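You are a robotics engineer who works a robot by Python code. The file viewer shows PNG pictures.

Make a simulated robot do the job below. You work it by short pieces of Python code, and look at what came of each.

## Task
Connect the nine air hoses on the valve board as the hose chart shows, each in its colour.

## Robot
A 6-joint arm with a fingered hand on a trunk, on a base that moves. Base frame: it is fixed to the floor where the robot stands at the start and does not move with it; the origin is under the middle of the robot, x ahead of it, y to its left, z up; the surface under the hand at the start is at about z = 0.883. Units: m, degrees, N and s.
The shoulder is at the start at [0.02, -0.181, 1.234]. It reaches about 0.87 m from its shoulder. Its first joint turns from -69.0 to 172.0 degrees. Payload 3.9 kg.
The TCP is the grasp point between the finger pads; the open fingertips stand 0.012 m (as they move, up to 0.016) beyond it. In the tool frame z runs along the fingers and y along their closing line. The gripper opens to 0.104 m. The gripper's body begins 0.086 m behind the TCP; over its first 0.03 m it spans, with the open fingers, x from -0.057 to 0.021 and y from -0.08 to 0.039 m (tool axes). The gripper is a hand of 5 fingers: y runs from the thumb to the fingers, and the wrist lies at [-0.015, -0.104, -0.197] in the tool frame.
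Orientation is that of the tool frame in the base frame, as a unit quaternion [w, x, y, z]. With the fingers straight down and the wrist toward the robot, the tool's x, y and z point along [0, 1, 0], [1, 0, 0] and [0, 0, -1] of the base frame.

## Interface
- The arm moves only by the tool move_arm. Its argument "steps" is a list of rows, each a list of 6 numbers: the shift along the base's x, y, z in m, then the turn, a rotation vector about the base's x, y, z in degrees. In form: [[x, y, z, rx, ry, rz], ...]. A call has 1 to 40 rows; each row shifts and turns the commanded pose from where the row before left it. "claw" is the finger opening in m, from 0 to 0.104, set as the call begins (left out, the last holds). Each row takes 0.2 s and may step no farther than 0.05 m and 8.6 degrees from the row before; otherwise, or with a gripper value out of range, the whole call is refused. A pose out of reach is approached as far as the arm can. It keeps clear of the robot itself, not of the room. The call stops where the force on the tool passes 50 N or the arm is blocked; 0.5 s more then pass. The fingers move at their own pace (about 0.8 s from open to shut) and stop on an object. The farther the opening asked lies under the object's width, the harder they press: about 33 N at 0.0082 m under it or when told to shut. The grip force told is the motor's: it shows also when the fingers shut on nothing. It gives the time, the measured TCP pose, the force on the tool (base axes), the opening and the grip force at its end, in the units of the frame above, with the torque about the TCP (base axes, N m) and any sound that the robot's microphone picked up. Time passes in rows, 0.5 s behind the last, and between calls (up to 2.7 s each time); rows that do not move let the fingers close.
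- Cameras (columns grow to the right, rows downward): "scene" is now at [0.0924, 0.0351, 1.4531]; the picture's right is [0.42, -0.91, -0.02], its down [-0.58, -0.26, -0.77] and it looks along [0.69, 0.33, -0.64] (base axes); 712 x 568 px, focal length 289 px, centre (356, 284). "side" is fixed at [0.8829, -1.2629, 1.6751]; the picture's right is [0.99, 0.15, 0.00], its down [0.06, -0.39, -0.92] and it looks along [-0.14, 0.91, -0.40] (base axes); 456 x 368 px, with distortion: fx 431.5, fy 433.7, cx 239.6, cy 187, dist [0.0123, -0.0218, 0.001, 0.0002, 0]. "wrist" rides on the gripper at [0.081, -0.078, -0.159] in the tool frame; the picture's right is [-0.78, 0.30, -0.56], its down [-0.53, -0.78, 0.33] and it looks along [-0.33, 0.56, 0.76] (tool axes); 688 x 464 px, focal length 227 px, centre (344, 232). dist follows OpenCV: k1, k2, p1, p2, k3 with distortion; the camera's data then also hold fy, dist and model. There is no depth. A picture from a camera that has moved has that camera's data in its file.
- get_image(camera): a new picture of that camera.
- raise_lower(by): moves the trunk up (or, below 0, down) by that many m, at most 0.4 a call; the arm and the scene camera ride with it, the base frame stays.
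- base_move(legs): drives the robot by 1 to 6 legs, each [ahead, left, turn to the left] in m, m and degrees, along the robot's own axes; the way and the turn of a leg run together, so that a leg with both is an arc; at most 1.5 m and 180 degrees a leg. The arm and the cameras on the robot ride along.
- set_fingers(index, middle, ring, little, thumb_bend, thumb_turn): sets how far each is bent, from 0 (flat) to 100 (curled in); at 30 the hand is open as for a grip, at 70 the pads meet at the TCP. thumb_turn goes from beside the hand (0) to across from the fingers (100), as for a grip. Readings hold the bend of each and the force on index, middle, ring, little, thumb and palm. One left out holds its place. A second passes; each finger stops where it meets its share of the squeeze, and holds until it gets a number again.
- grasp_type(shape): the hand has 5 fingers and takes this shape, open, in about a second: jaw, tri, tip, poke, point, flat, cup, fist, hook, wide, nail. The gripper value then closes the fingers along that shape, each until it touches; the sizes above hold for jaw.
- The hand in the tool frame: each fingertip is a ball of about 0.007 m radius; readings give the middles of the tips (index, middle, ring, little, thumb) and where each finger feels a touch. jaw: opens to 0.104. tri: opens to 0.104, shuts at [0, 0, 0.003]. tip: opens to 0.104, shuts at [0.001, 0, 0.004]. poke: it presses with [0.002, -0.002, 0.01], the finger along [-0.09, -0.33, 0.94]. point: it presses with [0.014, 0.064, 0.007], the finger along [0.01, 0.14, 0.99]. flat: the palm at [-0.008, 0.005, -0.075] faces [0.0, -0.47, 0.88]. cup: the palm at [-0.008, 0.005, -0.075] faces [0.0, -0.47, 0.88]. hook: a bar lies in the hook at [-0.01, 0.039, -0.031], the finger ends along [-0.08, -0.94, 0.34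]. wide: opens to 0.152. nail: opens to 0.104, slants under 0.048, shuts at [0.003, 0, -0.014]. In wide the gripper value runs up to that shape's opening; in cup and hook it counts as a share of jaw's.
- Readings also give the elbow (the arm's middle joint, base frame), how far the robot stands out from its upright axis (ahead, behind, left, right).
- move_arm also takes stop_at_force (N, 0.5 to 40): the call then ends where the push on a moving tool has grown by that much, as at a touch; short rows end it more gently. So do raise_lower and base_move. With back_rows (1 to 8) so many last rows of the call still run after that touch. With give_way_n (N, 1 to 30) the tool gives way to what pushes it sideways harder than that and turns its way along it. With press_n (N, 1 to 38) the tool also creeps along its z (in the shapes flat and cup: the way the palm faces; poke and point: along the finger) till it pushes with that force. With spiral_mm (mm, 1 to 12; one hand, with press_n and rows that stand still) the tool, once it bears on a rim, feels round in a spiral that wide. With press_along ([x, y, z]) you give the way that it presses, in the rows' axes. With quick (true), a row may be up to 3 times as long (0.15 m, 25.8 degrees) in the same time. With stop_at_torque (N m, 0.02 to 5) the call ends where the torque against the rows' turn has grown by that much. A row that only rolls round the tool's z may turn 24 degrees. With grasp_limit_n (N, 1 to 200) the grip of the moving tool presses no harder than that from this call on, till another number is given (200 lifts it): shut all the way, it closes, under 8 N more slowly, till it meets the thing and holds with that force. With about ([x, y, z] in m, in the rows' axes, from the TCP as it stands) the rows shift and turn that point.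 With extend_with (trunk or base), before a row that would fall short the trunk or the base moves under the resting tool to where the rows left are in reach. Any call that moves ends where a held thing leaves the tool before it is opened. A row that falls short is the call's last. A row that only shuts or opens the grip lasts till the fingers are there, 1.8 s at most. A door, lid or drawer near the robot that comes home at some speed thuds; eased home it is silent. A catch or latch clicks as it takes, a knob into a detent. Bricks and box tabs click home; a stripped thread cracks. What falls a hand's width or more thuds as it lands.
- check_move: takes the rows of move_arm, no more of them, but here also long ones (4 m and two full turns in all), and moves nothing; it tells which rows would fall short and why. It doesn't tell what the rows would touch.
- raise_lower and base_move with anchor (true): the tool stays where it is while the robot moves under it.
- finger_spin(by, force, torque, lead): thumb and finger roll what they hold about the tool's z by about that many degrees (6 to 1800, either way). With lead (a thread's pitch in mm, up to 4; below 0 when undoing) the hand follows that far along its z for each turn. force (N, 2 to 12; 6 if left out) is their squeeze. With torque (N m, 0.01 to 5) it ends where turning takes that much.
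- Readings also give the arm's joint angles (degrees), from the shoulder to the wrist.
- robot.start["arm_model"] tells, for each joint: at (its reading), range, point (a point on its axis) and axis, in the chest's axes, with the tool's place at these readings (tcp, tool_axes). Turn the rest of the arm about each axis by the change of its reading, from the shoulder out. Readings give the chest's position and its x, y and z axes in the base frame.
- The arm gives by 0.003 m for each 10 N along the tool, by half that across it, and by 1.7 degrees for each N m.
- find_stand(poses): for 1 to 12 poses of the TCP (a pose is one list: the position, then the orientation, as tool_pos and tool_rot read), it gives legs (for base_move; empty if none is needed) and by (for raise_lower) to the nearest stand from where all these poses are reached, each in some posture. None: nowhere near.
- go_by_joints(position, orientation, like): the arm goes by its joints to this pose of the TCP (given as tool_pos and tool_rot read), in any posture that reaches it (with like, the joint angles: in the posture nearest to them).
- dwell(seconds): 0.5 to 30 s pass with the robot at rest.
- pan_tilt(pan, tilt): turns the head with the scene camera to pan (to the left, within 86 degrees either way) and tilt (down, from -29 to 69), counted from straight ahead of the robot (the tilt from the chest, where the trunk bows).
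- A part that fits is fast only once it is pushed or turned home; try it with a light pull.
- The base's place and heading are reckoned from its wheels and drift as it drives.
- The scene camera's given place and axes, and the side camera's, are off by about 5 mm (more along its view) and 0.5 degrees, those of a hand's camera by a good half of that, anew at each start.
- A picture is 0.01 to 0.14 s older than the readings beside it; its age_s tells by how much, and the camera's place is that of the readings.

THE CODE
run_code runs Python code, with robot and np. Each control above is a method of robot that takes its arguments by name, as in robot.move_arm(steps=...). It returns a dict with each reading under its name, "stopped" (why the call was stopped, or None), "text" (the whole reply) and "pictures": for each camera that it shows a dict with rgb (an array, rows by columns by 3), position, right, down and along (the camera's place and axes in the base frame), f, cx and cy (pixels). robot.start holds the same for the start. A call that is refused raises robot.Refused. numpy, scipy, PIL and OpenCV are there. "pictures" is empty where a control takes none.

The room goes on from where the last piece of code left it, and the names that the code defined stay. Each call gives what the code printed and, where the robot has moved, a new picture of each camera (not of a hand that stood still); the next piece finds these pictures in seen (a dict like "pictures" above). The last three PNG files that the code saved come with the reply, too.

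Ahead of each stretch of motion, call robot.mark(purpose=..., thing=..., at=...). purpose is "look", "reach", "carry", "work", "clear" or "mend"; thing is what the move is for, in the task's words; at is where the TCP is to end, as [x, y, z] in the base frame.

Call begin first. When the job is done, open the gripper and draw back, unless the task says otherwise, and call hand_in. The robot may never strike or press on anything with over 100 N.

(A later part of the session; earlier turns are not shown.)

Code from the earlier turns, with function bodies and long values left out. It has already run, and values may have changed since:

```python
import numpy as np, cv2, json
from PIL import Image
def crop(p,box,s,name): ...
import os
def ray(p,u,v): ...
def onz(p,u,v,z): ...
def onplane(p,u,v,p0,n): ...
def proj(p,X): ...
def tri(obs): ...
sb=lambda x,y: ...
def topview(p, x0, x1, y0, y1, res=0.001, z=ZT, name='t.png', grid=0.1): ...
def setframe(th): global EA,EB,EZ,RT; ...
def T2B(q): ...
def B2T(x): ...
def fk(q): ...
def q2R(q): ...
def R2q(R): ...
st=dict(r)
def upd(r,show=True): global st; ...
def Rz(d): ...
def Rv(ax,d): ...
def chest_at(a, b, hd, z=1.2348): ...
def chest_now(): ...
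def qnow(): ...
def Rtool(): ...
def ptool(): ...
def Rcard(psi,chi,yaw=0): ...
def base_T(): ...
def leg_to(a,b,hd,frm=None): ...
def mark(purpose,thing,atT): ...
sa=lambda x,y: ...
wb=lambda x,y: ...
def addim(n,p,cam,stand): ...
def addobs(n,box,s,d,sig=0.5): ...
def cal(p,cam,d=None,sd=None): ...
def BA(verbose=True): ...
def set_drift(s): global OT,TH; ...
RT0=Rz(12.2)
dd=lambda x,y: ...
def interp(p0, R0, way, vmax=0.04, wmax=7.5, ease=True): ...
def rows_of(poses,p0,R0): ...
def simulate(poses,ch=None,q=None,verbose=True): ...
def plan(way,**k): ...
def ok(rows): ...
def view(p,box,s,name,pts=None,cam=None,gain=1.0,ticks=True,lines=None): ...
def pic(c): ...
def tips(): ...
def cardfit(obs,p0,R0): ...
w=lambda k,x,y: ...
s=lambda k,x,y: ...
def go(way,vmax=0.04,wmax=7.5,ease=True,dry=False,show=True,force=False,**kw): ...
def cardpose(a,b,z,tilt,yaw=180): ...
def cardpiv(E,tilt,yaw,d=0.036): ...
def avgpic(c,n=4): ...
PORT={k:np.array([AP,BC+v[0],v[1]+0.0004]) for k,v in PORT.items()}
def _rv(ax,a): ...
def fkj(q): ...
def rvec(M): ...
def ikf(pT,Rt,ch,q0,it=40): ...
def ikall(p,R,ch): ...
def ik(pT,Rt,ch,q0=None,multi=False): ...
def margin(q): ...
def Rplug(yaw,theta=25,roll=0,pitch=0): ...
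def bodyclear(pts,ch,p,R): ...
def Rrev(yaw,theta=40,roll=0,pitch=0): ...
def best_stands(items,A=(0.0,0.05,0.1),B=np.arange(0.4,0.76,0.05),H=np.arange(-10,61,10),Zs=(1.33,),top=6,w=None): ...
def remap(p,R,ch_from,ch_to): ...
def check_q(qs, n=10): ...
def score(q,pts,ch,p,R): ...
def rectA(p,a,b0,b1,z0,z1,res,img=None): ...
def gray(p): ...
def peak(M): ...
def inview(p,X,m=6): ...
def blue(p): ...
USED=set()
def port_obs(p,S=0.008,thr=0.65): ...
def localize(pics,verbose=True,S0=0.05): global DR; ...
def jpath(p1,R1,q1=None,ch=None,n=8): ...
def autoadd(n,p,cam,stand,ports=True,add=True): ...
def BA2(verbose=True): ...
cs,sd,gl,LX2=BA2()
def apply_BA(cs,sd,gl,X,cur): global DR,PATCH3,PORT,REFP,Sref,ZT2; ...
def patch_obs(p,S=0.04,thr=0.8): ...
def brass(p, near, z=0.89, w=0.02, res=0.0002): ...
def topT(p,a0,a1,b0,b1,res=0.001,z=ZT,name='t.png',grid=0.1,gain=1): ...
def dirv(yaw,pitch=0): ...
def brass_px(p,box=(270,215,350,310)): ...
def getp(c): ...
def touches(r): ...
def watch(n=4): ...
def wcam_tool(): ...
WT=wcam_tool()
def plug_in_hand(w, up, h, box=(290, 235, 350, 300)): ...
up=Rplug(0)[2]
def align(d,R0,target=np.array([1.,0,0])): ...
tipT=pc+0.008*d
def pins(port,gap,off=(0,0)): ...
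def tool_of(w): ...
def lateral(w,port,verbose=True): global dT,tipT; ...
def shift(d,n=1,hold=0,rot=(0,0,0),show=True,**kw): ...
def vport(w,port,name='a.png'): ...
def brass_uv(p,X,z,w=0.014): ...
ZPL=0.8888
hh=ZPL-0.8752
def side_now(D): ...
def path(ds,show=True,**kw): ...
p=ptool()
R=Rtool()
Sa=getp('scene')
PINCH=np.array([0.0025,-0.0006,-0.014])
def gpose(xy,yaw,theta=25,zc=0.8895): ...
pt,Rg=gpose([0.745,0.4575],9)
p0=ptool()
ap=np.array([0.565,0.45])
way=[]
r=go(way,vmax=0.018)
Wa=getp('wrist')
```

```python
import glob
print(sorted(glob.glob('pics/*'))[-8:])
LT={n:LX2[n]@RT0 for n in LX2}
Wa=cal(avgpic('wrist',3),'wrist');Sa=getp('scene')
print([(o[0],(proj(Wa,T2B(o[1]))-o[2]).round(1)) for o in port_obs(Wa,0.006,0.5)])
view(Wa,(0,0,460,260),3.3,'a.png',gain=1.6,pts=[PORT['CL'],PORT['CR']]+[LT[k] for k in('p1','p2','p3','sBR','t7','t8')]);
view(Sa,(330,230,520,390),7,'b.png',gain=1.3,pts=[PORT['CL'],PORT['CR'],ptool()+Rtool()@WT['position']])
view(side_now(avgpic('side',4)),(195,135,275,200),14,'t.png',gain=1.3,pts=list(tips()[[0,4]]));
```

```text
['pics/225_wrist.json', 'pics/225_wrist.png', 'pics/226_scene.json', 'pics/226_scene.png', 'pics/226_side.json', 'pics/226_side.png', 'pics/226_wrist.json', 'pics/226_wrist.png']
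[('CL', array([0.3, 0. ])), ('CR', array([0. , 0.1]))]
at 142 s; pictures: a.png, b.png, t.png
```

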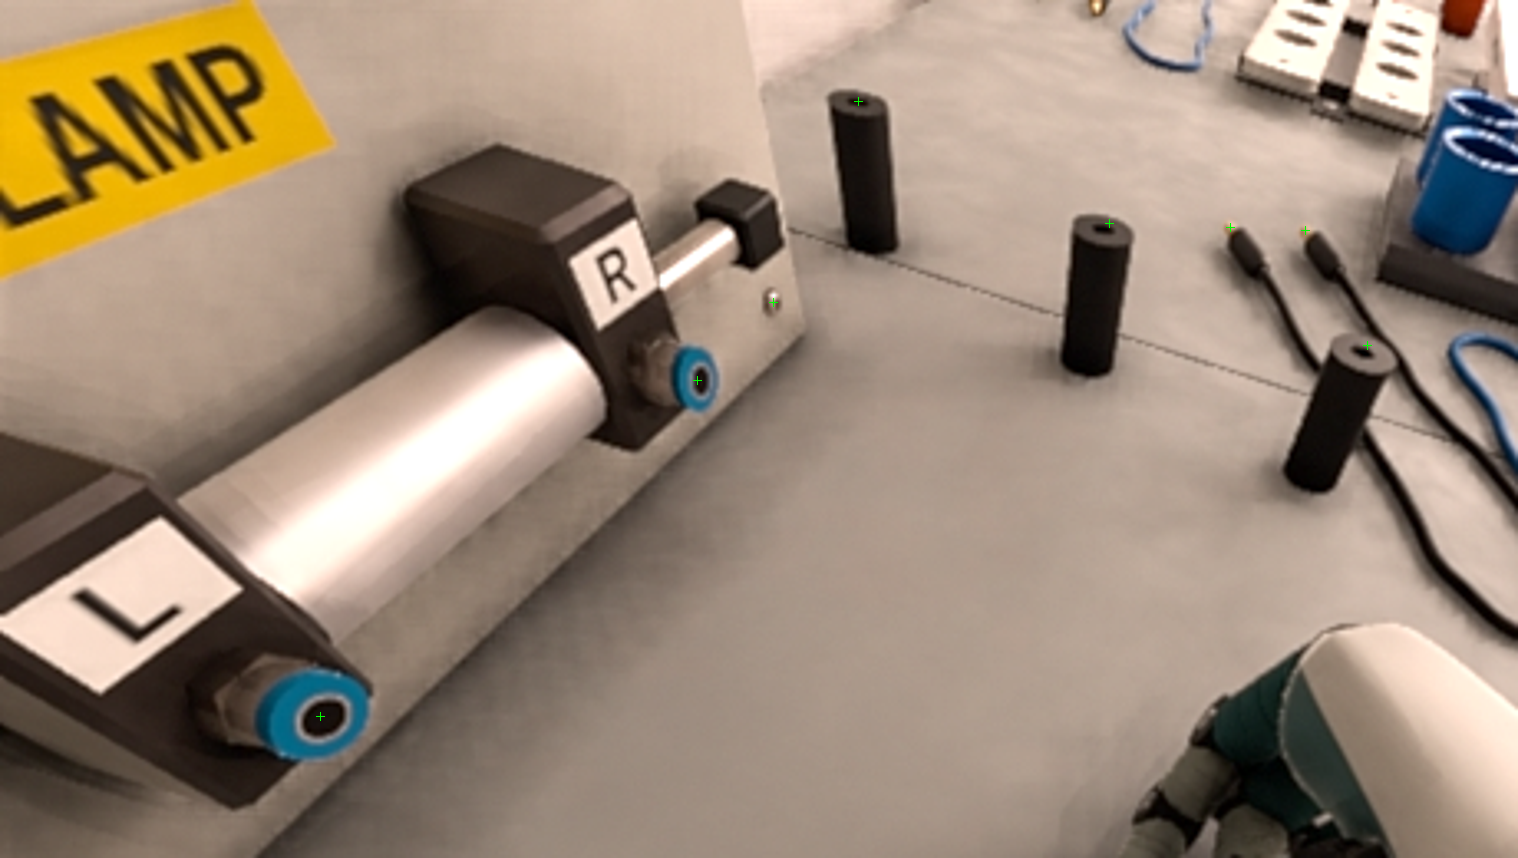

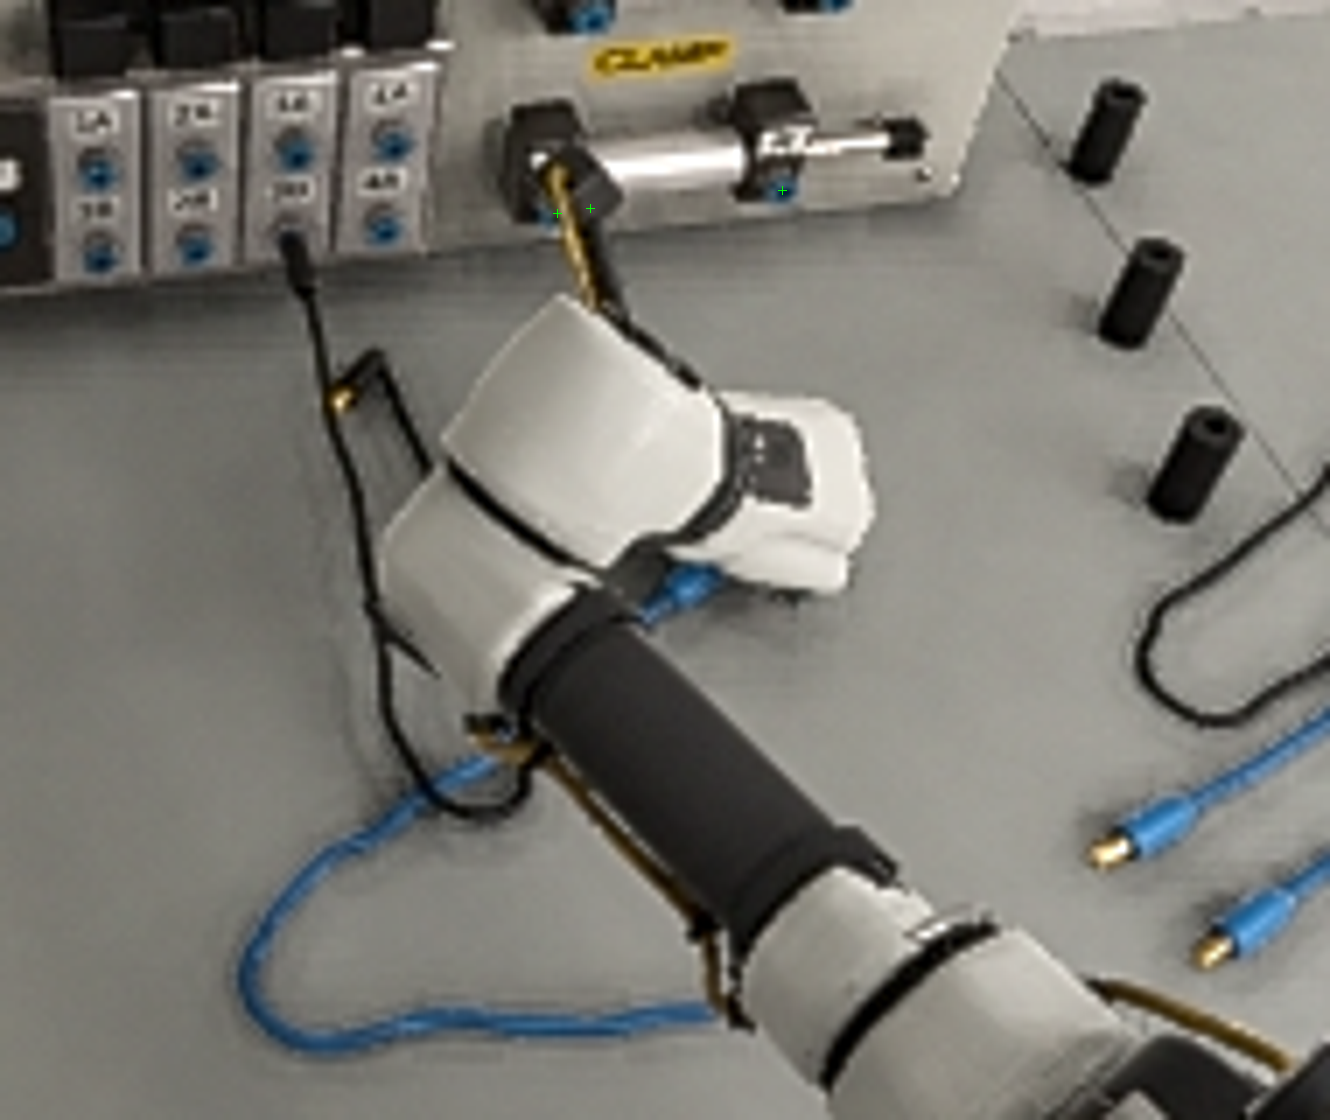

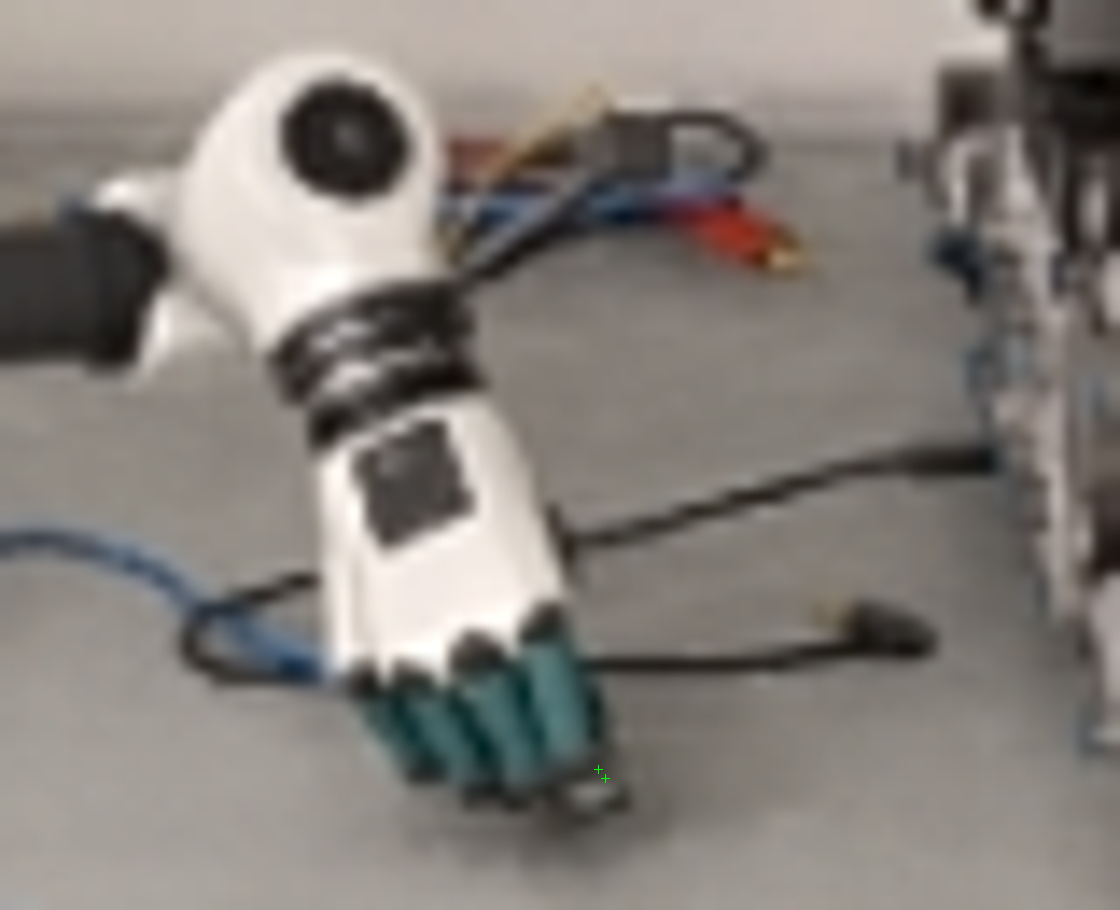

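```python
mark('mend','black hose, loose strand',[0.765,0.468,0.893])
r=go([(ptool()+[0.01,0.02,0.06],Rtool())],vmax=0.03)
r=upd(robot.grasp_type(shape='poke'));print(r['fingertips'],r['bend'])
POKE=np.array(r['fingertips'][0])
Rp=Rplug(10,theta=22,roll=12);print('finger dir',Rp@np.array([-0.09,-0.33,0.94]),'cam',Rp@(WT['position']-POKE))
tp=np.array([0.765,0.469,0.891])
r=go([(tp+[0,-0.01,0.075]-Rp@POKE,Rp),(tp+[0,0,0.04]-Rp@POKE,Rp)],vmax=0.03);print(tips())
Wa=getp('wrist');topT(Wa,0.68,0.86,0.38,0.56,0.0002,z=0.886,name='a.png',grid=0.02,gain=2.5);
```

```text
rows 4 err 0.0 qmin [  4.  31.  82. -13. -93. 124.] qmax [  7.  32.  88. -12. -85. 127.] qend [  7.  32.  88. -12. -93. 124.] step 4.0 elbow minz 1.061 wrist max a,b 0.621 0.46
t 143.2 stop None T [0.7141 0.3505 0.9413] F [-0.1206 -0.0738  0.4   ] M [ 0.0074 -0.0121 -0.02  ] gap 0.0 gf 3.9 ff [0.0, 0.0, 0.0, 0.0, 0.0, 0.1] q [7.2, 32.1, 0.0, 88.8, -12.1, -93.8, 123.4]
{"joints allow a turn about the tool's z of": [60.0, -100.0]}
t 144.8 stop None T [0.714  0.3509 0.941 ] F [ 0.4897 -0.5293 -0.2   ] M [ 0.0241  0.0148 -0.05  ] gap 0.0 gf 0.1 ff [0.0, 0.0, 0.0, 0.0, 0.1, 0.1] q [7.2, 32.1, 0.0, 88.8, -12.2, -93.7, 123.4]
[[0.0011, 0.0075, 0.0054], [-0.0092, -0.0038, -0.0422], [-0.0253, -0.0073, -0.0505], [-0.0395, -0.0077, -0.0562], [0.0107, 0.001, -0.0395]] [66.0, 90.0, 93.0, 93.0, 100.0, 94.0]
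finger dir [ 0.1759  0.5499 -0.8169] cam [0.0033 0.0479 0.1972]
rows 7 err 0.0 qmin [  8.  22.  81. -11. -95. 109.] qmax [ 21.  32.  89.  -7. -90. 122.] qend [ 21.  22.  81.  -9. -90. 109.] step 4.0 elbow minz 1.064 wrist max a,b 0.663 0.524
t 146.8 stop None T [0.7634 0.4752 0.9372] F [0.3151 0.027  0.5   ] M [0.0047 0.0194 0.02  ] gap 0.0 gf 0.1 ff [0.0, 0.0, 0.0, 0.1, 0.1, 0.0] q [20.9, 21.5, 0.0, 81.4, -9.0, -90.1, 109.0]
{"joints allow a turn about the tool's z of": [80.0, -110.0]}
[[0.7677 0.476  0.9353]
 [0.7384 0.4656 0.9774]
 [0.7204 0.4656 0.9806]
 [0.7071 0.465  0.9815]
 [0.7548 0.4687 0.9785]]
at 147 s; pictures: scene, wrist, side, a.png
```

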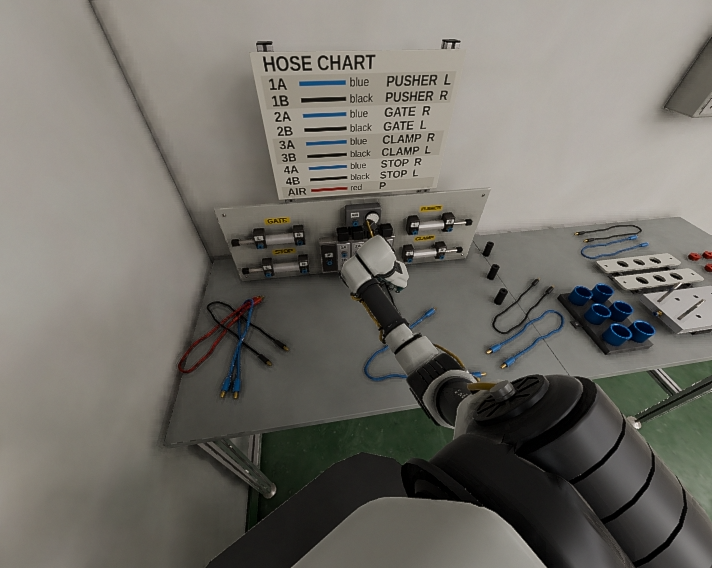

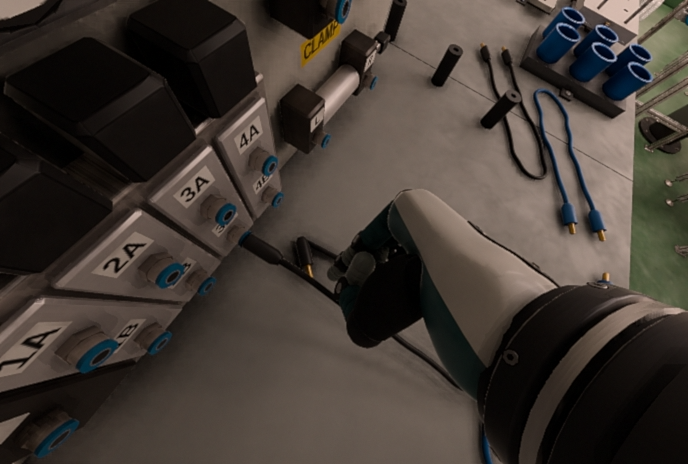

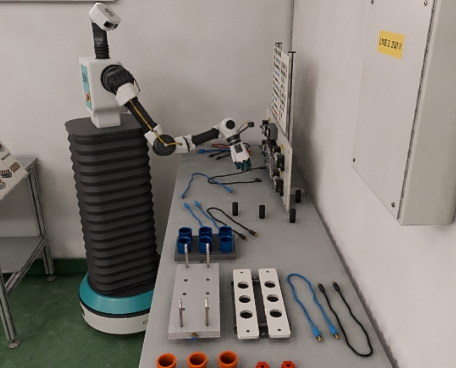

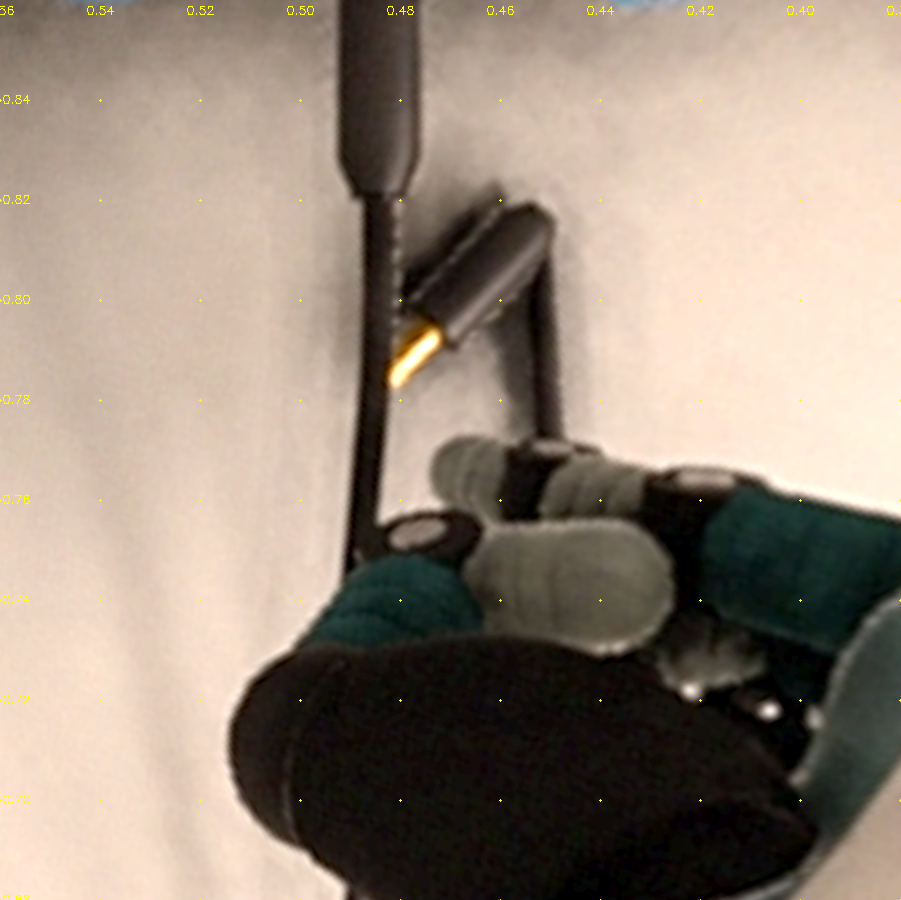

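```python
POKE=np.array(st['fingertips'][0]);print(POKE)
Rp=Rplug(10,theta=18,roll=-18);print('finger dir',Rp@np.array([-0.09,-0.33,0.94]))
tp=np.array([0.765,0.467,0.891])
r=go([(tp+[0,0,0.012]-Rp@POKE,Rp)],vmax=0.02);print(tips()[0])
r=path([[0,0,-0.003]]*6,stop_at_force=2.5);print(tips()[0],touches(r))
Wa=getp('wrist');topT(Wa,0.68,0.86,0.38,0.56,0.0002,z=0.886,name='a.png',grid=0.02,gain=2.5);
```

```text
[0.0034 0.0003 0.0034]
finger dir [ 0.1967  0.0641 -0.9787]
rows 6 err 0.0 qmin [ 22.  10.  58. -49. -89. 108.] qmax [ 25.  20.  79. -12. -81. 113.] qend [ 25.  10.  58. -49. -81. 113.] step 9.0 elbow minz 1.059 wrist max a,b 0.666 0.608
t 148.9 stop None T [0.7597 0.4674 0.9059] F [0.7508 0.1278 0.3   ] M [0.0094 0.0389 0.02  ] gap 0.0 gf 0.1 ff [0.1, 0.1, 0.0, 0.0, 0.0, 0.0] q [23.6, 10.4, 0.0, 60.2, -48.6, -81.5, 112.1]
{"joints allow a turn about the tool's z of": [70.0, -260.0]}
[0.7641 0.4672 0.9039]
t 150.9 stop stopped in row 6: the force on the tool changed by as much as was asked; the commanded pose now lies on the row's line, as far along as the tool got T [0.7609 0.4659 0.8883] F [-0.3853 -0.3187  1.1   ] M [0.0315 0.0027 0.    ] gap 0.0 gf 0.0 ff [0.3, 0.1, 0.0, 0.0, 0.1, 0.0] q [24.0, 10.2, 0.0, 56.9, -49.1, -79.6, 114.4]
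{"joints allow a turn about the tool's z of": [70.0, -240.0], 'stopped in row 6': "the force on the tool changed by as much as was asked; the commanded pose now lies on the row's line, as far along as the tool got"}
[0.7645 0.4645 0.8861] []
at 151 s; pictures: scene, wrist, side, a.png
```

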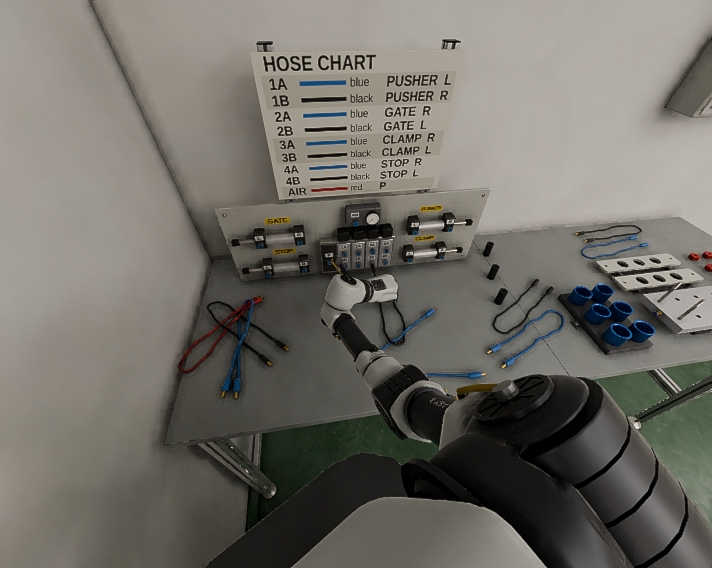

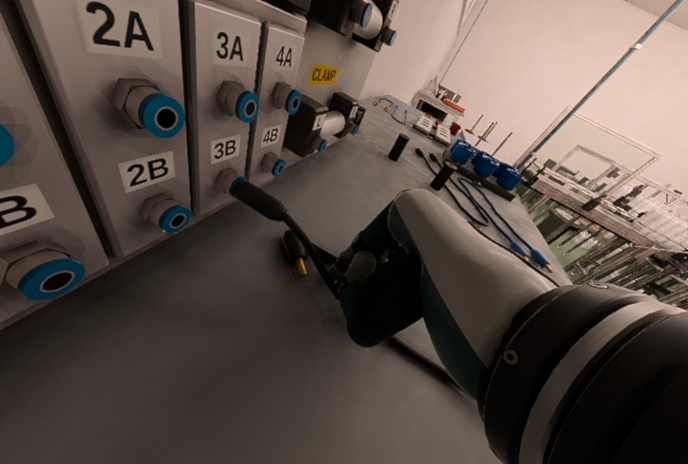

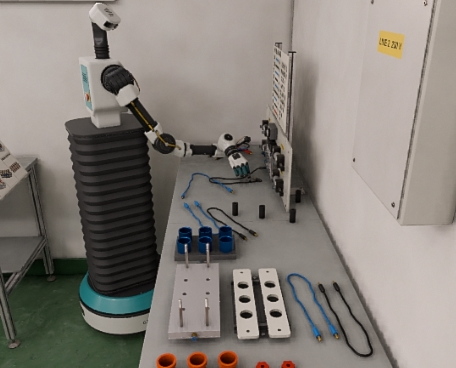

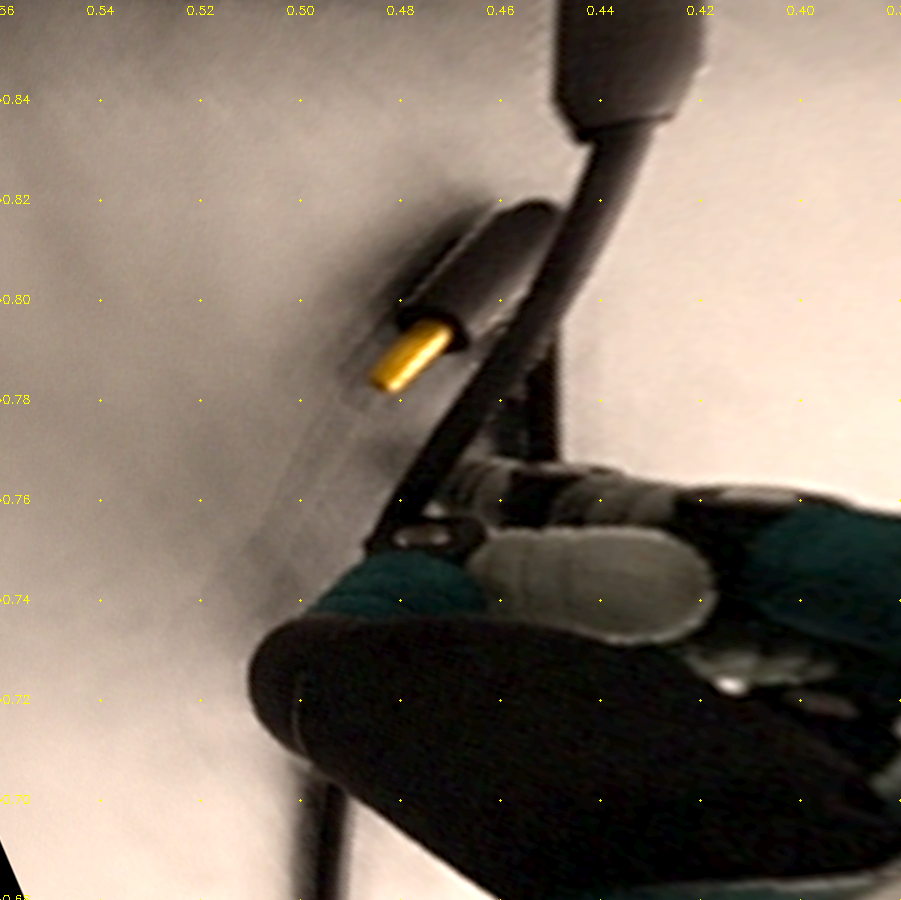

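```python
p0=tips()[0]+[0,0,0.0007];ap=np.array([0.565,0.45,0]);way=[];POKE=np.array(st['fingertips'][0])
for phi in (10,20,30,42):
    R=Rz(-phi*0.3)@Rp;way.append((ap+Rz(-phi)@(p0-ap)-R@POKE,R))
r=go(way,vmax=0.016);print(tips()[0])
Wa=getp('wrist');topT(Wa,0.62,0.86,0.22,0.52,0.0003,z=0.887,name='a.png',grid=0.02,gain=2.5);
```

```text
rows 11 err 0.0 qmin [ 16.  11.  55. -49. -86. 115.] qmax [ 24.  23.  63. -35. -79. 119.] qend [ 16.  23.  63. -35. -86. 119.] step 2.0 elbow minz 1.056 wrist max a,b 0.668 0.602
t 153.8 stop None T [0.7183 0.3299 0.8893] F [-0.1206 -0.0738 -0.5   ] M [-0.0218 -0.005  -0.01  ] gap 0.0 gf 0.1 ff [0.0, 0.1, 0.0, 0.0, 0.1, 0.0] q [15.3, 23.1, 0.0, 63.7, -35.4, -86.7, 118.7]
{"joints allow a turn about the tool's z of": [70.0, -270.0]}
[0.7211 0.3304 0.8867]
at 154 s; pictures: scene, wrist, side, a.png
```

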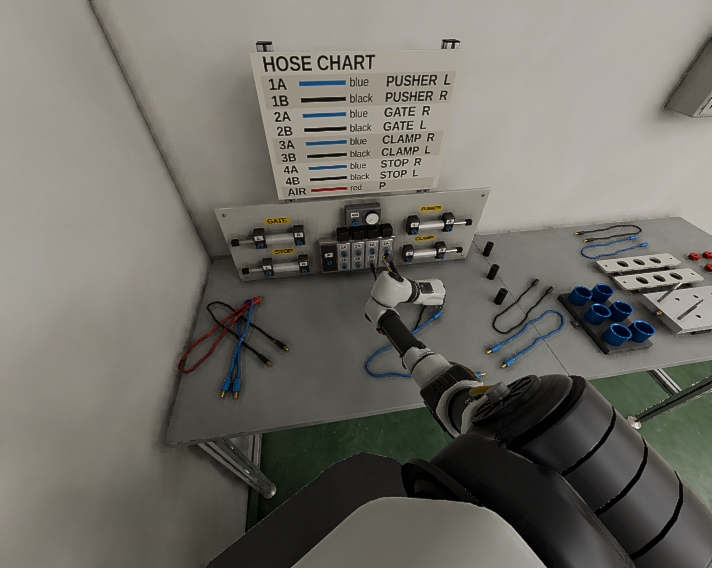

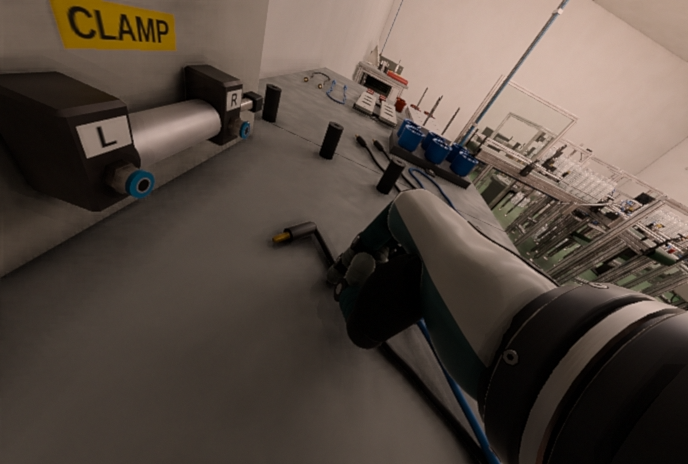

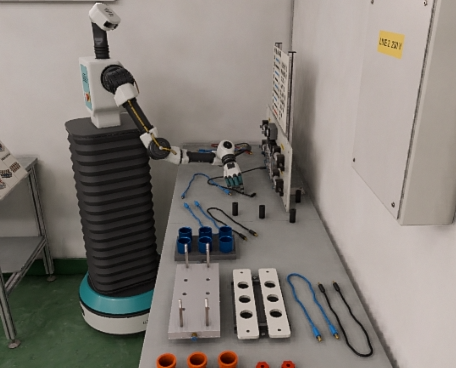

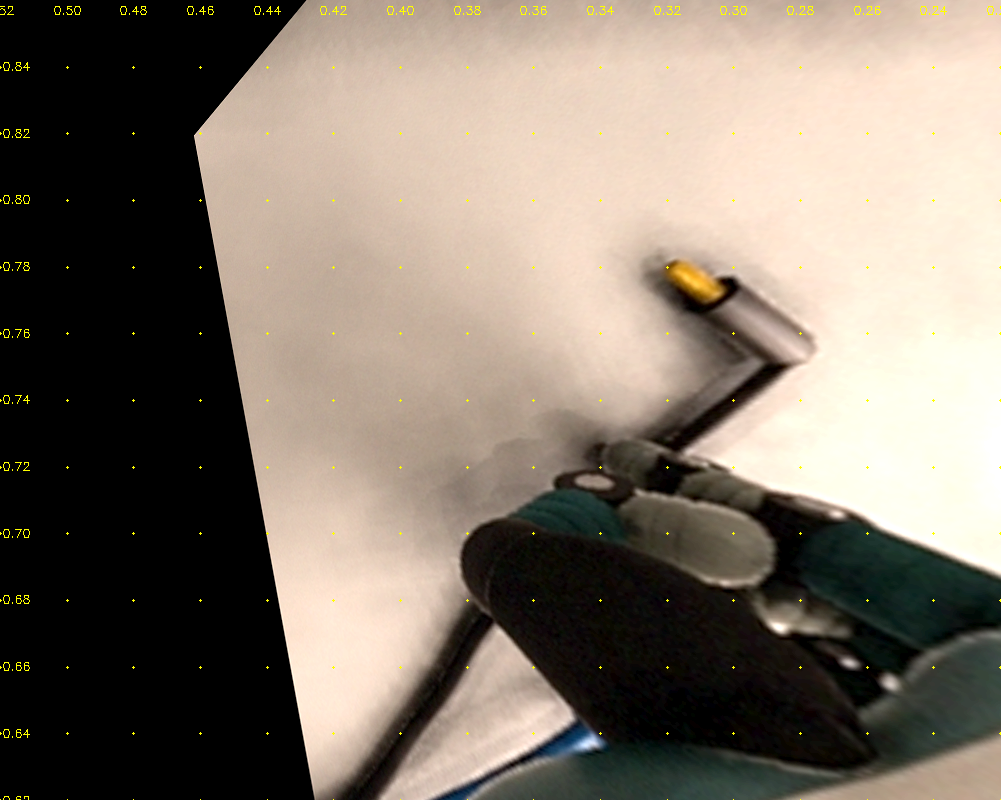

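```python
mark('reach','black hose, second plug',[0.765,0.295,0.877])
pt,Rg=gpose([0.763,0.295],52)
r=go([(ptool()+[0,0.002,0.03],Rtool()),(pt+[-0.01,0,0.085],Rg)],vmax=0.025)
r=upd(robot.grasp_type(shape='nail'),False)
Wa=getp('wrist');topT(Wa,0.66,0.86,0.2,0.46,0.0003,z=0.889,name='a.png',grid=0.02,gain=2.5);
```

```text
rows 11 err 0.0 qmin [-18.  23.  64. -35. -89.  92.] qmax [ 16.  66.  90.  31. -38. 118.] qend [-18.  66.  87.  31. -38.  92.] step 10.0 elbow minz 1.058 wrist max a,b 0.651 0.49
t 156.3 stop None T [0.7565 0.2961 0.9613] F [ 0.3817  0.731  -0.8   ] M [-0.0027  0.0315 -0.01  ] gap 0.0 gf 0.1 ff [0.0, 0.0, 0.0, 0.1, 0.0, 0.1] q [-20.6, 68.9, 0.0, 88.3, 30.0, -36.7, 96.4]
{"joints allow a turn about the tool's z of": [100.0, -30.0]}
at 157 s; pictures: scene, wrist, side, a.png
```

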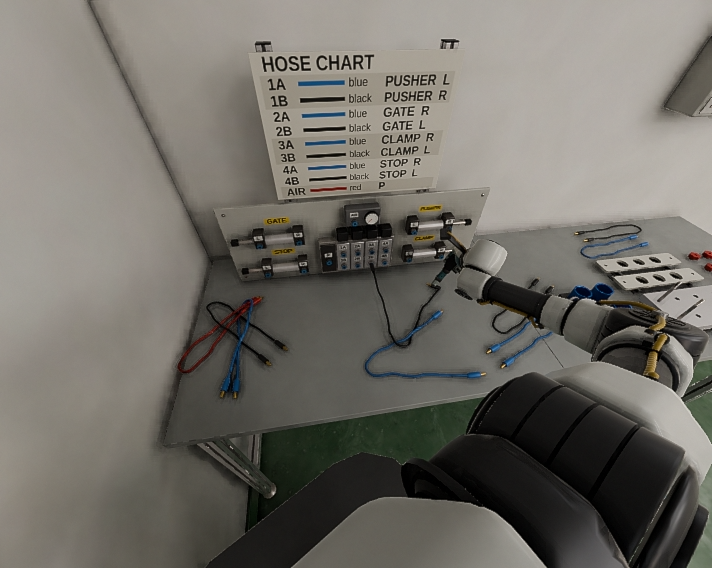

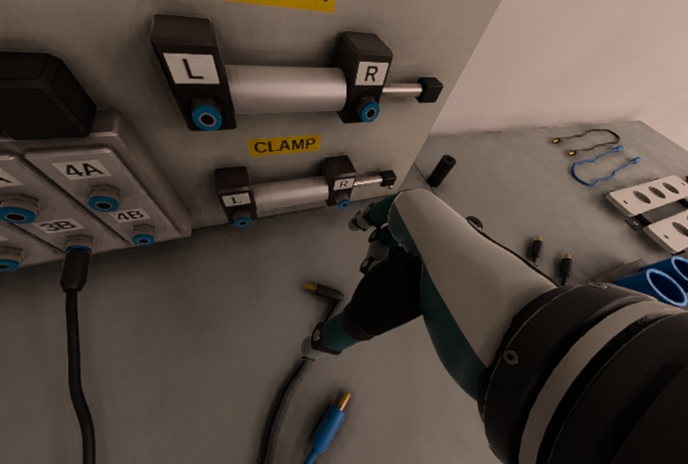

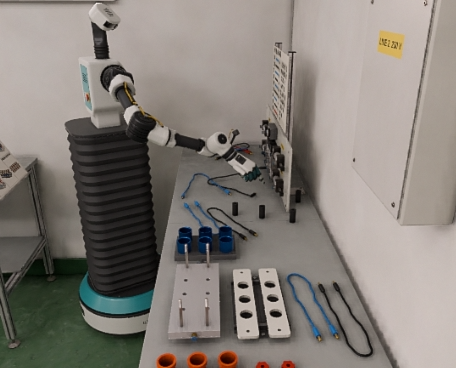

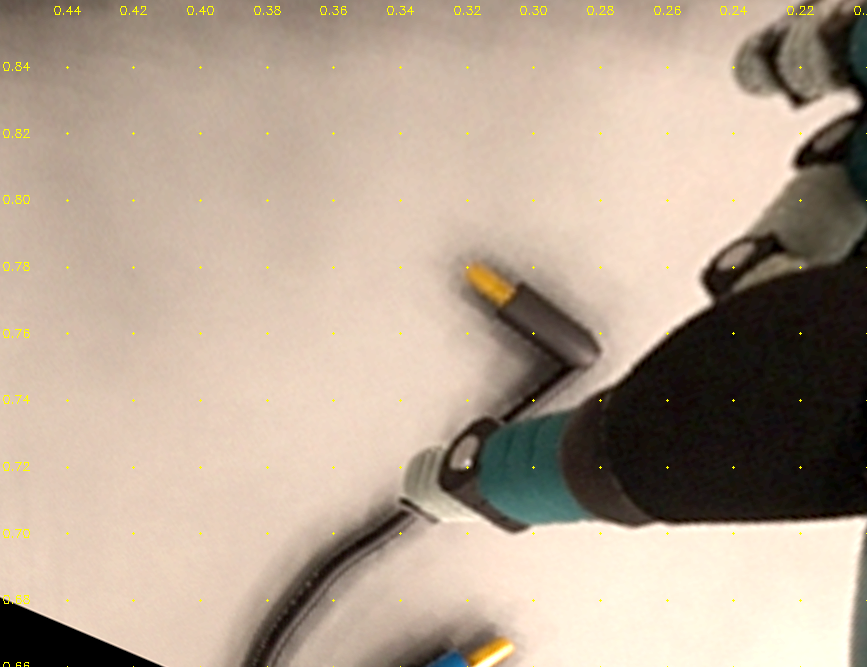

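```python
def loadpic(n,c):
    j=json.load(open('pics/%s_%s.json'%(n,c)));p={k:(np.array(v) if isinstance(v,list) else v) for k,v in j.items()};p['rgb']=np.array(Image.open('pics/%s_%s.png'%(n,c)).convert('RGB'));return p
fs=sorted(glob.glob('pics/*_wrist.json'));print(fs[-5:]);print(open(fs[-1]).read()[:400])
def tri_brass(pics,near,z=0.889,w=0.016):
    obs=[]
    for p in pics:
        c,ang,sz=brass(p,near,z,w);obs.append((p,*proj(p,T2B([*c,z]))));print('   ',c,round(ang,1),sz)
    X,e=tri(obs);return B2T(X),e
Wprev=cal(loadpic(os.path.basename(fs[-3]).split('_')[0],'wrist'),'wrist');print(tool_of(Wprev)[0],tool_of(Wa)[0])
X,e=tri_brass([Wprev,Wa],(0.7745,0.313));print(X,e)
```

```text
['pics/246_wrist.json', 'pics/249_wrist.json', 'pics/250_wrist.json', 'pics/254_wrist.json', 'pics/255_wrist.json']
{"position": [0.6171, 0.5028, 1.1405], "right": [-0.1216, -0.9775, 0.1725], "down": [-0.8487, 0.0123, -0.5287], "along": [0.5147, -0.2107, -0.8311], "f": 227.4, "cx": 344.0, "cy": 232.0, "age_s": 0.048}
[0.719  0.3283 0.8895] [0.7568 0.2973 0.9626]
    [0.775  0.3136] 62.9 [0.0076 0.0175]
    [0.7744 0.3129] 53.7 [0.0069 0.0151]
[0.775  0.3127 0.888 ] [0.0002, 0.0002]
at 157 s; pictures: none, as the robot has not moved
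```

```python
ZG=0.8885   # height of the tip centres when the nails stand on the table
def grab(c,yaw,theta=25,back=0.0255,zax=0.888,opening=0.026,R=None,dz=0.0,show=True):
    global up,hh,Wgrab
    Rg=Rplug(yaw,theta) if R is None else R
    pt=np.r_[np.array(c[:2])-dirv(yaw)[:2]*back,ZG+dz]-Rg@PINCH
    way=[(pt+[0,0,0.013],Rg)]
    if ptool()[2]-pt[2]>0.05: way=[(pt+[0,0,0.035],Rg)]+way
    r=go(way,vmax=0.025,claw=opening,show=False)
    r=path([[0,0,0]],show=False)
    d=pt-ptool();r=path([[d[0],d[1],-0.004]]+[[0,0,(d[2]+0.004-0.0015)/3]]*3,stop_at_force=6,show=show)
    if r['stopped'] and ptool()[2]>pt[2]+0.003: print('stopped high',touches(r));return None
    r=path([[0,0,0]]*2,claw=0,grasp_limit_n=8,press_n=4,press_along=[0,0,-1],show=show);print('tips',tips()[[0,4]],touches(r))
    Wgrab=getp('wrist');p,Rw=tool_of(Wgrab);up=Rw[2];hh=zax-p[2];print('hh',hh,brass_px(Wgrab,(290,235,350,300)))
    return r
r=grab(X,54)
if r:
    mark('carry','black hose, second plug to CLAMP L',PORT['CL']-[0.02,0,0.01])
    r=go([(ptool()+[0,0,0.025],Rtool())],vmax=0.01);print(r['fingertips'])
    Wa=getp('wrist');lateral(Wa,'CL');print(brass_px(Wa,(290,235,350,300)))
    Image.fromarray(np.hstack([view(Wgrab,(290,230,380,320),8,None,gain=3),view(Wa,(290,230,380,320),8,None,gain=3)])).save('a.png')
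```

```text
t 161.7 stop stopped in row 4: the force on the tool changed by as much as was asked; the commanded pose now lies on the row's line, as far along as the tool got T [0.7612 0.2957 0.8775] F [-0.2772 -1.579   2.2   ] M [0.0238 0.056  0.04  ] gap 0.0267 gf 0.0 ff [0.0, 0.0, 0.0, 0.0, 0.1, 0.0] q [-3.9, 49.9, 0.0, 72.3, 29.5, -35.1, 70.5]
{"joints allow a turn about the tool's z of": [80.0, -20.0], 'stopped in row 4': "the force on the tool changed by as much as was asked; the commanded pose now lies on the row's line, as far along as the tool got"}
t 163.7 stop None T [0.7611 0.2969 0.8766] F [ 0.1549 -1.0658  4.1   ] M [ 0.0067  0.0704 -0.01  ] gap 0.0102 gf 8.3 ff [7.8, 0.0, 0.0, 0.0, 5.8, 0.0] q [-3.9, 49.7, 0.0, 72.2, 29.2, -34.9, 70.5]
{'mean force': [-0.02, 0.46, 3.67], 'touch': [[0.0011, 0.0069, -0.0135], None, None, None, [0.0064, -0.009, -0.014]], "joints allow a turn about the tool's z of": [80.0, -20.0]}
tips [[0.7683 0.2882 0.8906]
 [0.7474 0.3025 0.8919]] [[0.764, 0.2891, 0.8893], None, None, None, [0.7538, 0.3021, 0.892]]
hh 0.011715477055475043 (array([318.7, 268.3]), np.float64(3.4), array([ 9.3, 19.4]))
rows 4 err 0.0 qmin [ -6.  50.  72.  30. -37.  70.] qmax [ -4.  53.  76.  30. -35.  74.] qend [ -6.  53.  76.  30. -37.  74.] step 2.0 elbow minz 1.126 wrist max a,b 0.62 0.279
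t 164.9 stop None T [0.7624 0.2966 0.8994] F [-0.2683  0.1674  0.3   ] M [-0.0023 -0.0097  0.    ] gap 0.0085 gf 3.5 ff [3.3, 0.0, 0.0, 0.0, 3.7, 0.0] q [-6.8, 53.6, 0.0, 76.7, 30.2, -36.6, 74.6]
{'touch': [[0.0022, 0.0065, -0.0141], None, None, None, [0.0045, -0.0093, -0.0141]], "joints allow a turn about the tool's z of": [90.0, -20.0]}
[[0.0026, 0.0111, -0.0125], [-0.0094, -0.0034, -0.0543], [-0.0253, -0.0066, -0.0616], [-0.036, -0.006, -0.0687], [0.0032, -0.0144, -0.0153]]
tip-port mm [-70.2 -47.  -26.4] yaw,pitch [62.9 -0. ] tipT [ 0.0267 -0.0072 -0.0004] [ 7.7 20.7]
(array([319.9, 266.6]), np.float64(12.2), array([ 7.7, 20.7]))
at 165 s; pictures: scene, wrist, side, a.png
```

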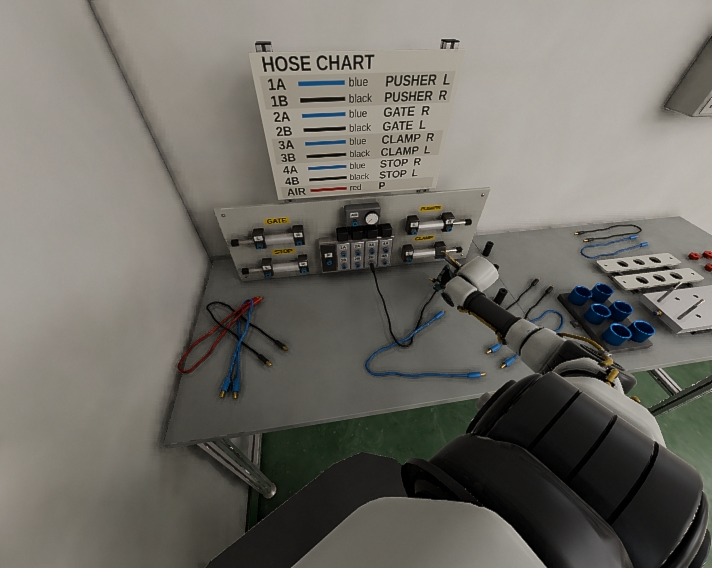

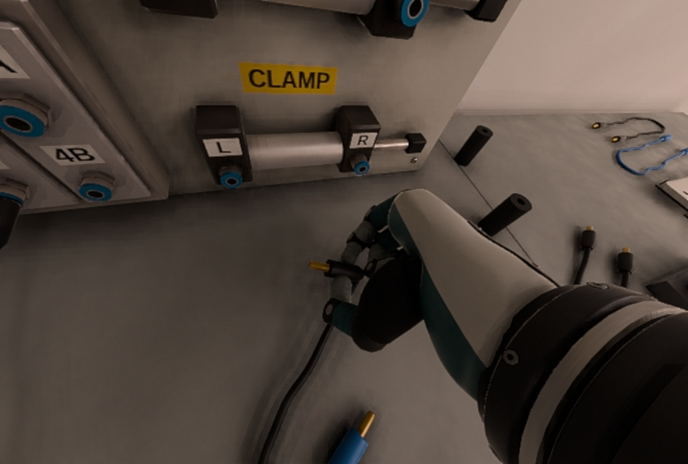

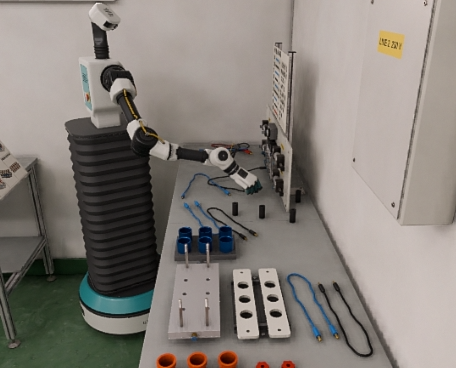

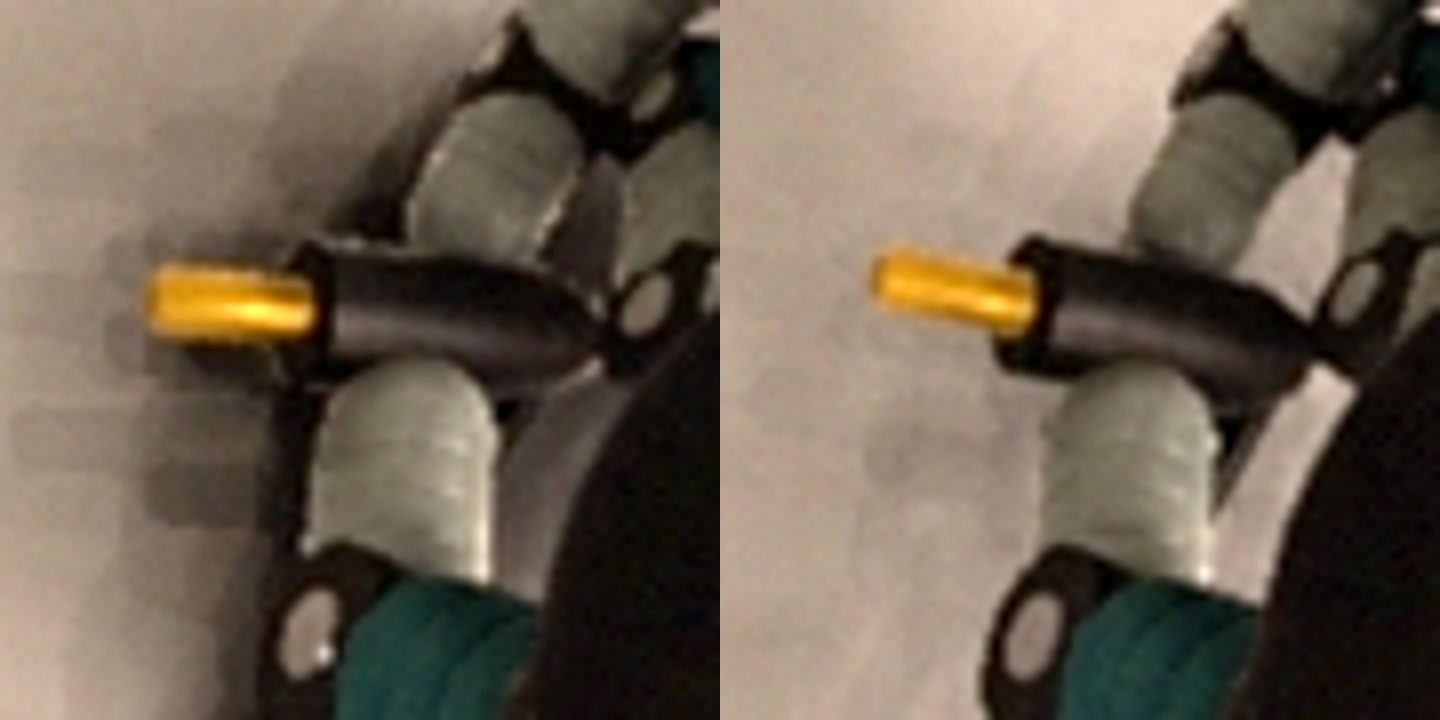

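```python
Sa=cal(avgpic('scene',4),'scene');Wa=cal(avgpic('wrist',3),'wrist');p,R=tool_of(Wa)
print([(o[0],(proj(Sa,T2B(o[1]))-o[2]).round(1).tolist()) for o in port_obs(Sa,0.006,0.6)])
c,ang,sz=brass_px(Wa,(290,235,350,300));o,d=ray(Wa,*c);o=B2T(o);d=RT.T@d
bc=p+R@(tipT-0.008*dT);u=proj(Sa,T2B(bc));print(u)
view(Sa,(u[0]-20,u[1]-20,u[0]+25,u[1]+25),22,'a.png',gain=1.6,pts=[bc-d*s for s in(-0.005,0,0.005,0.01,0.015)]+list(tips()[[0,4]]));
view(side_now(avgpic('side',4)),(235,160,275,195),26,'b.png',gain=1.4,pts=[bc-d*s for s in(0,0.01)]);
```

```text
[('1A', [0.1, -0.2]), ('2A', [-0.1, -0.2]), ('3A', [-0.0, -0.0]), ('4A', [0.1, -0.2]), ('1B', [-0.0, -0.1]), ('2B', [-0.0, -0.3]), ('4B', [-0.1, -0.3]), ('P', [-0.1, -0.2]), ('AIR', [-0.2, -0.4]), ('GL', [0.1, 0.1]), ('GR', [0.1, 0.1]), ('SL', [-0.0, -0.1]), ('SR', [0.1, -0.1]), ('PL', [0.1, -0.1]), ('PR', [0.2, -0.0]), ('CL', [-0.1, -0.2]), ('CR', [-0.1, -0.7])]
[431.4913 280.2386]
at 165 s; pictures: a.png, b.png
```

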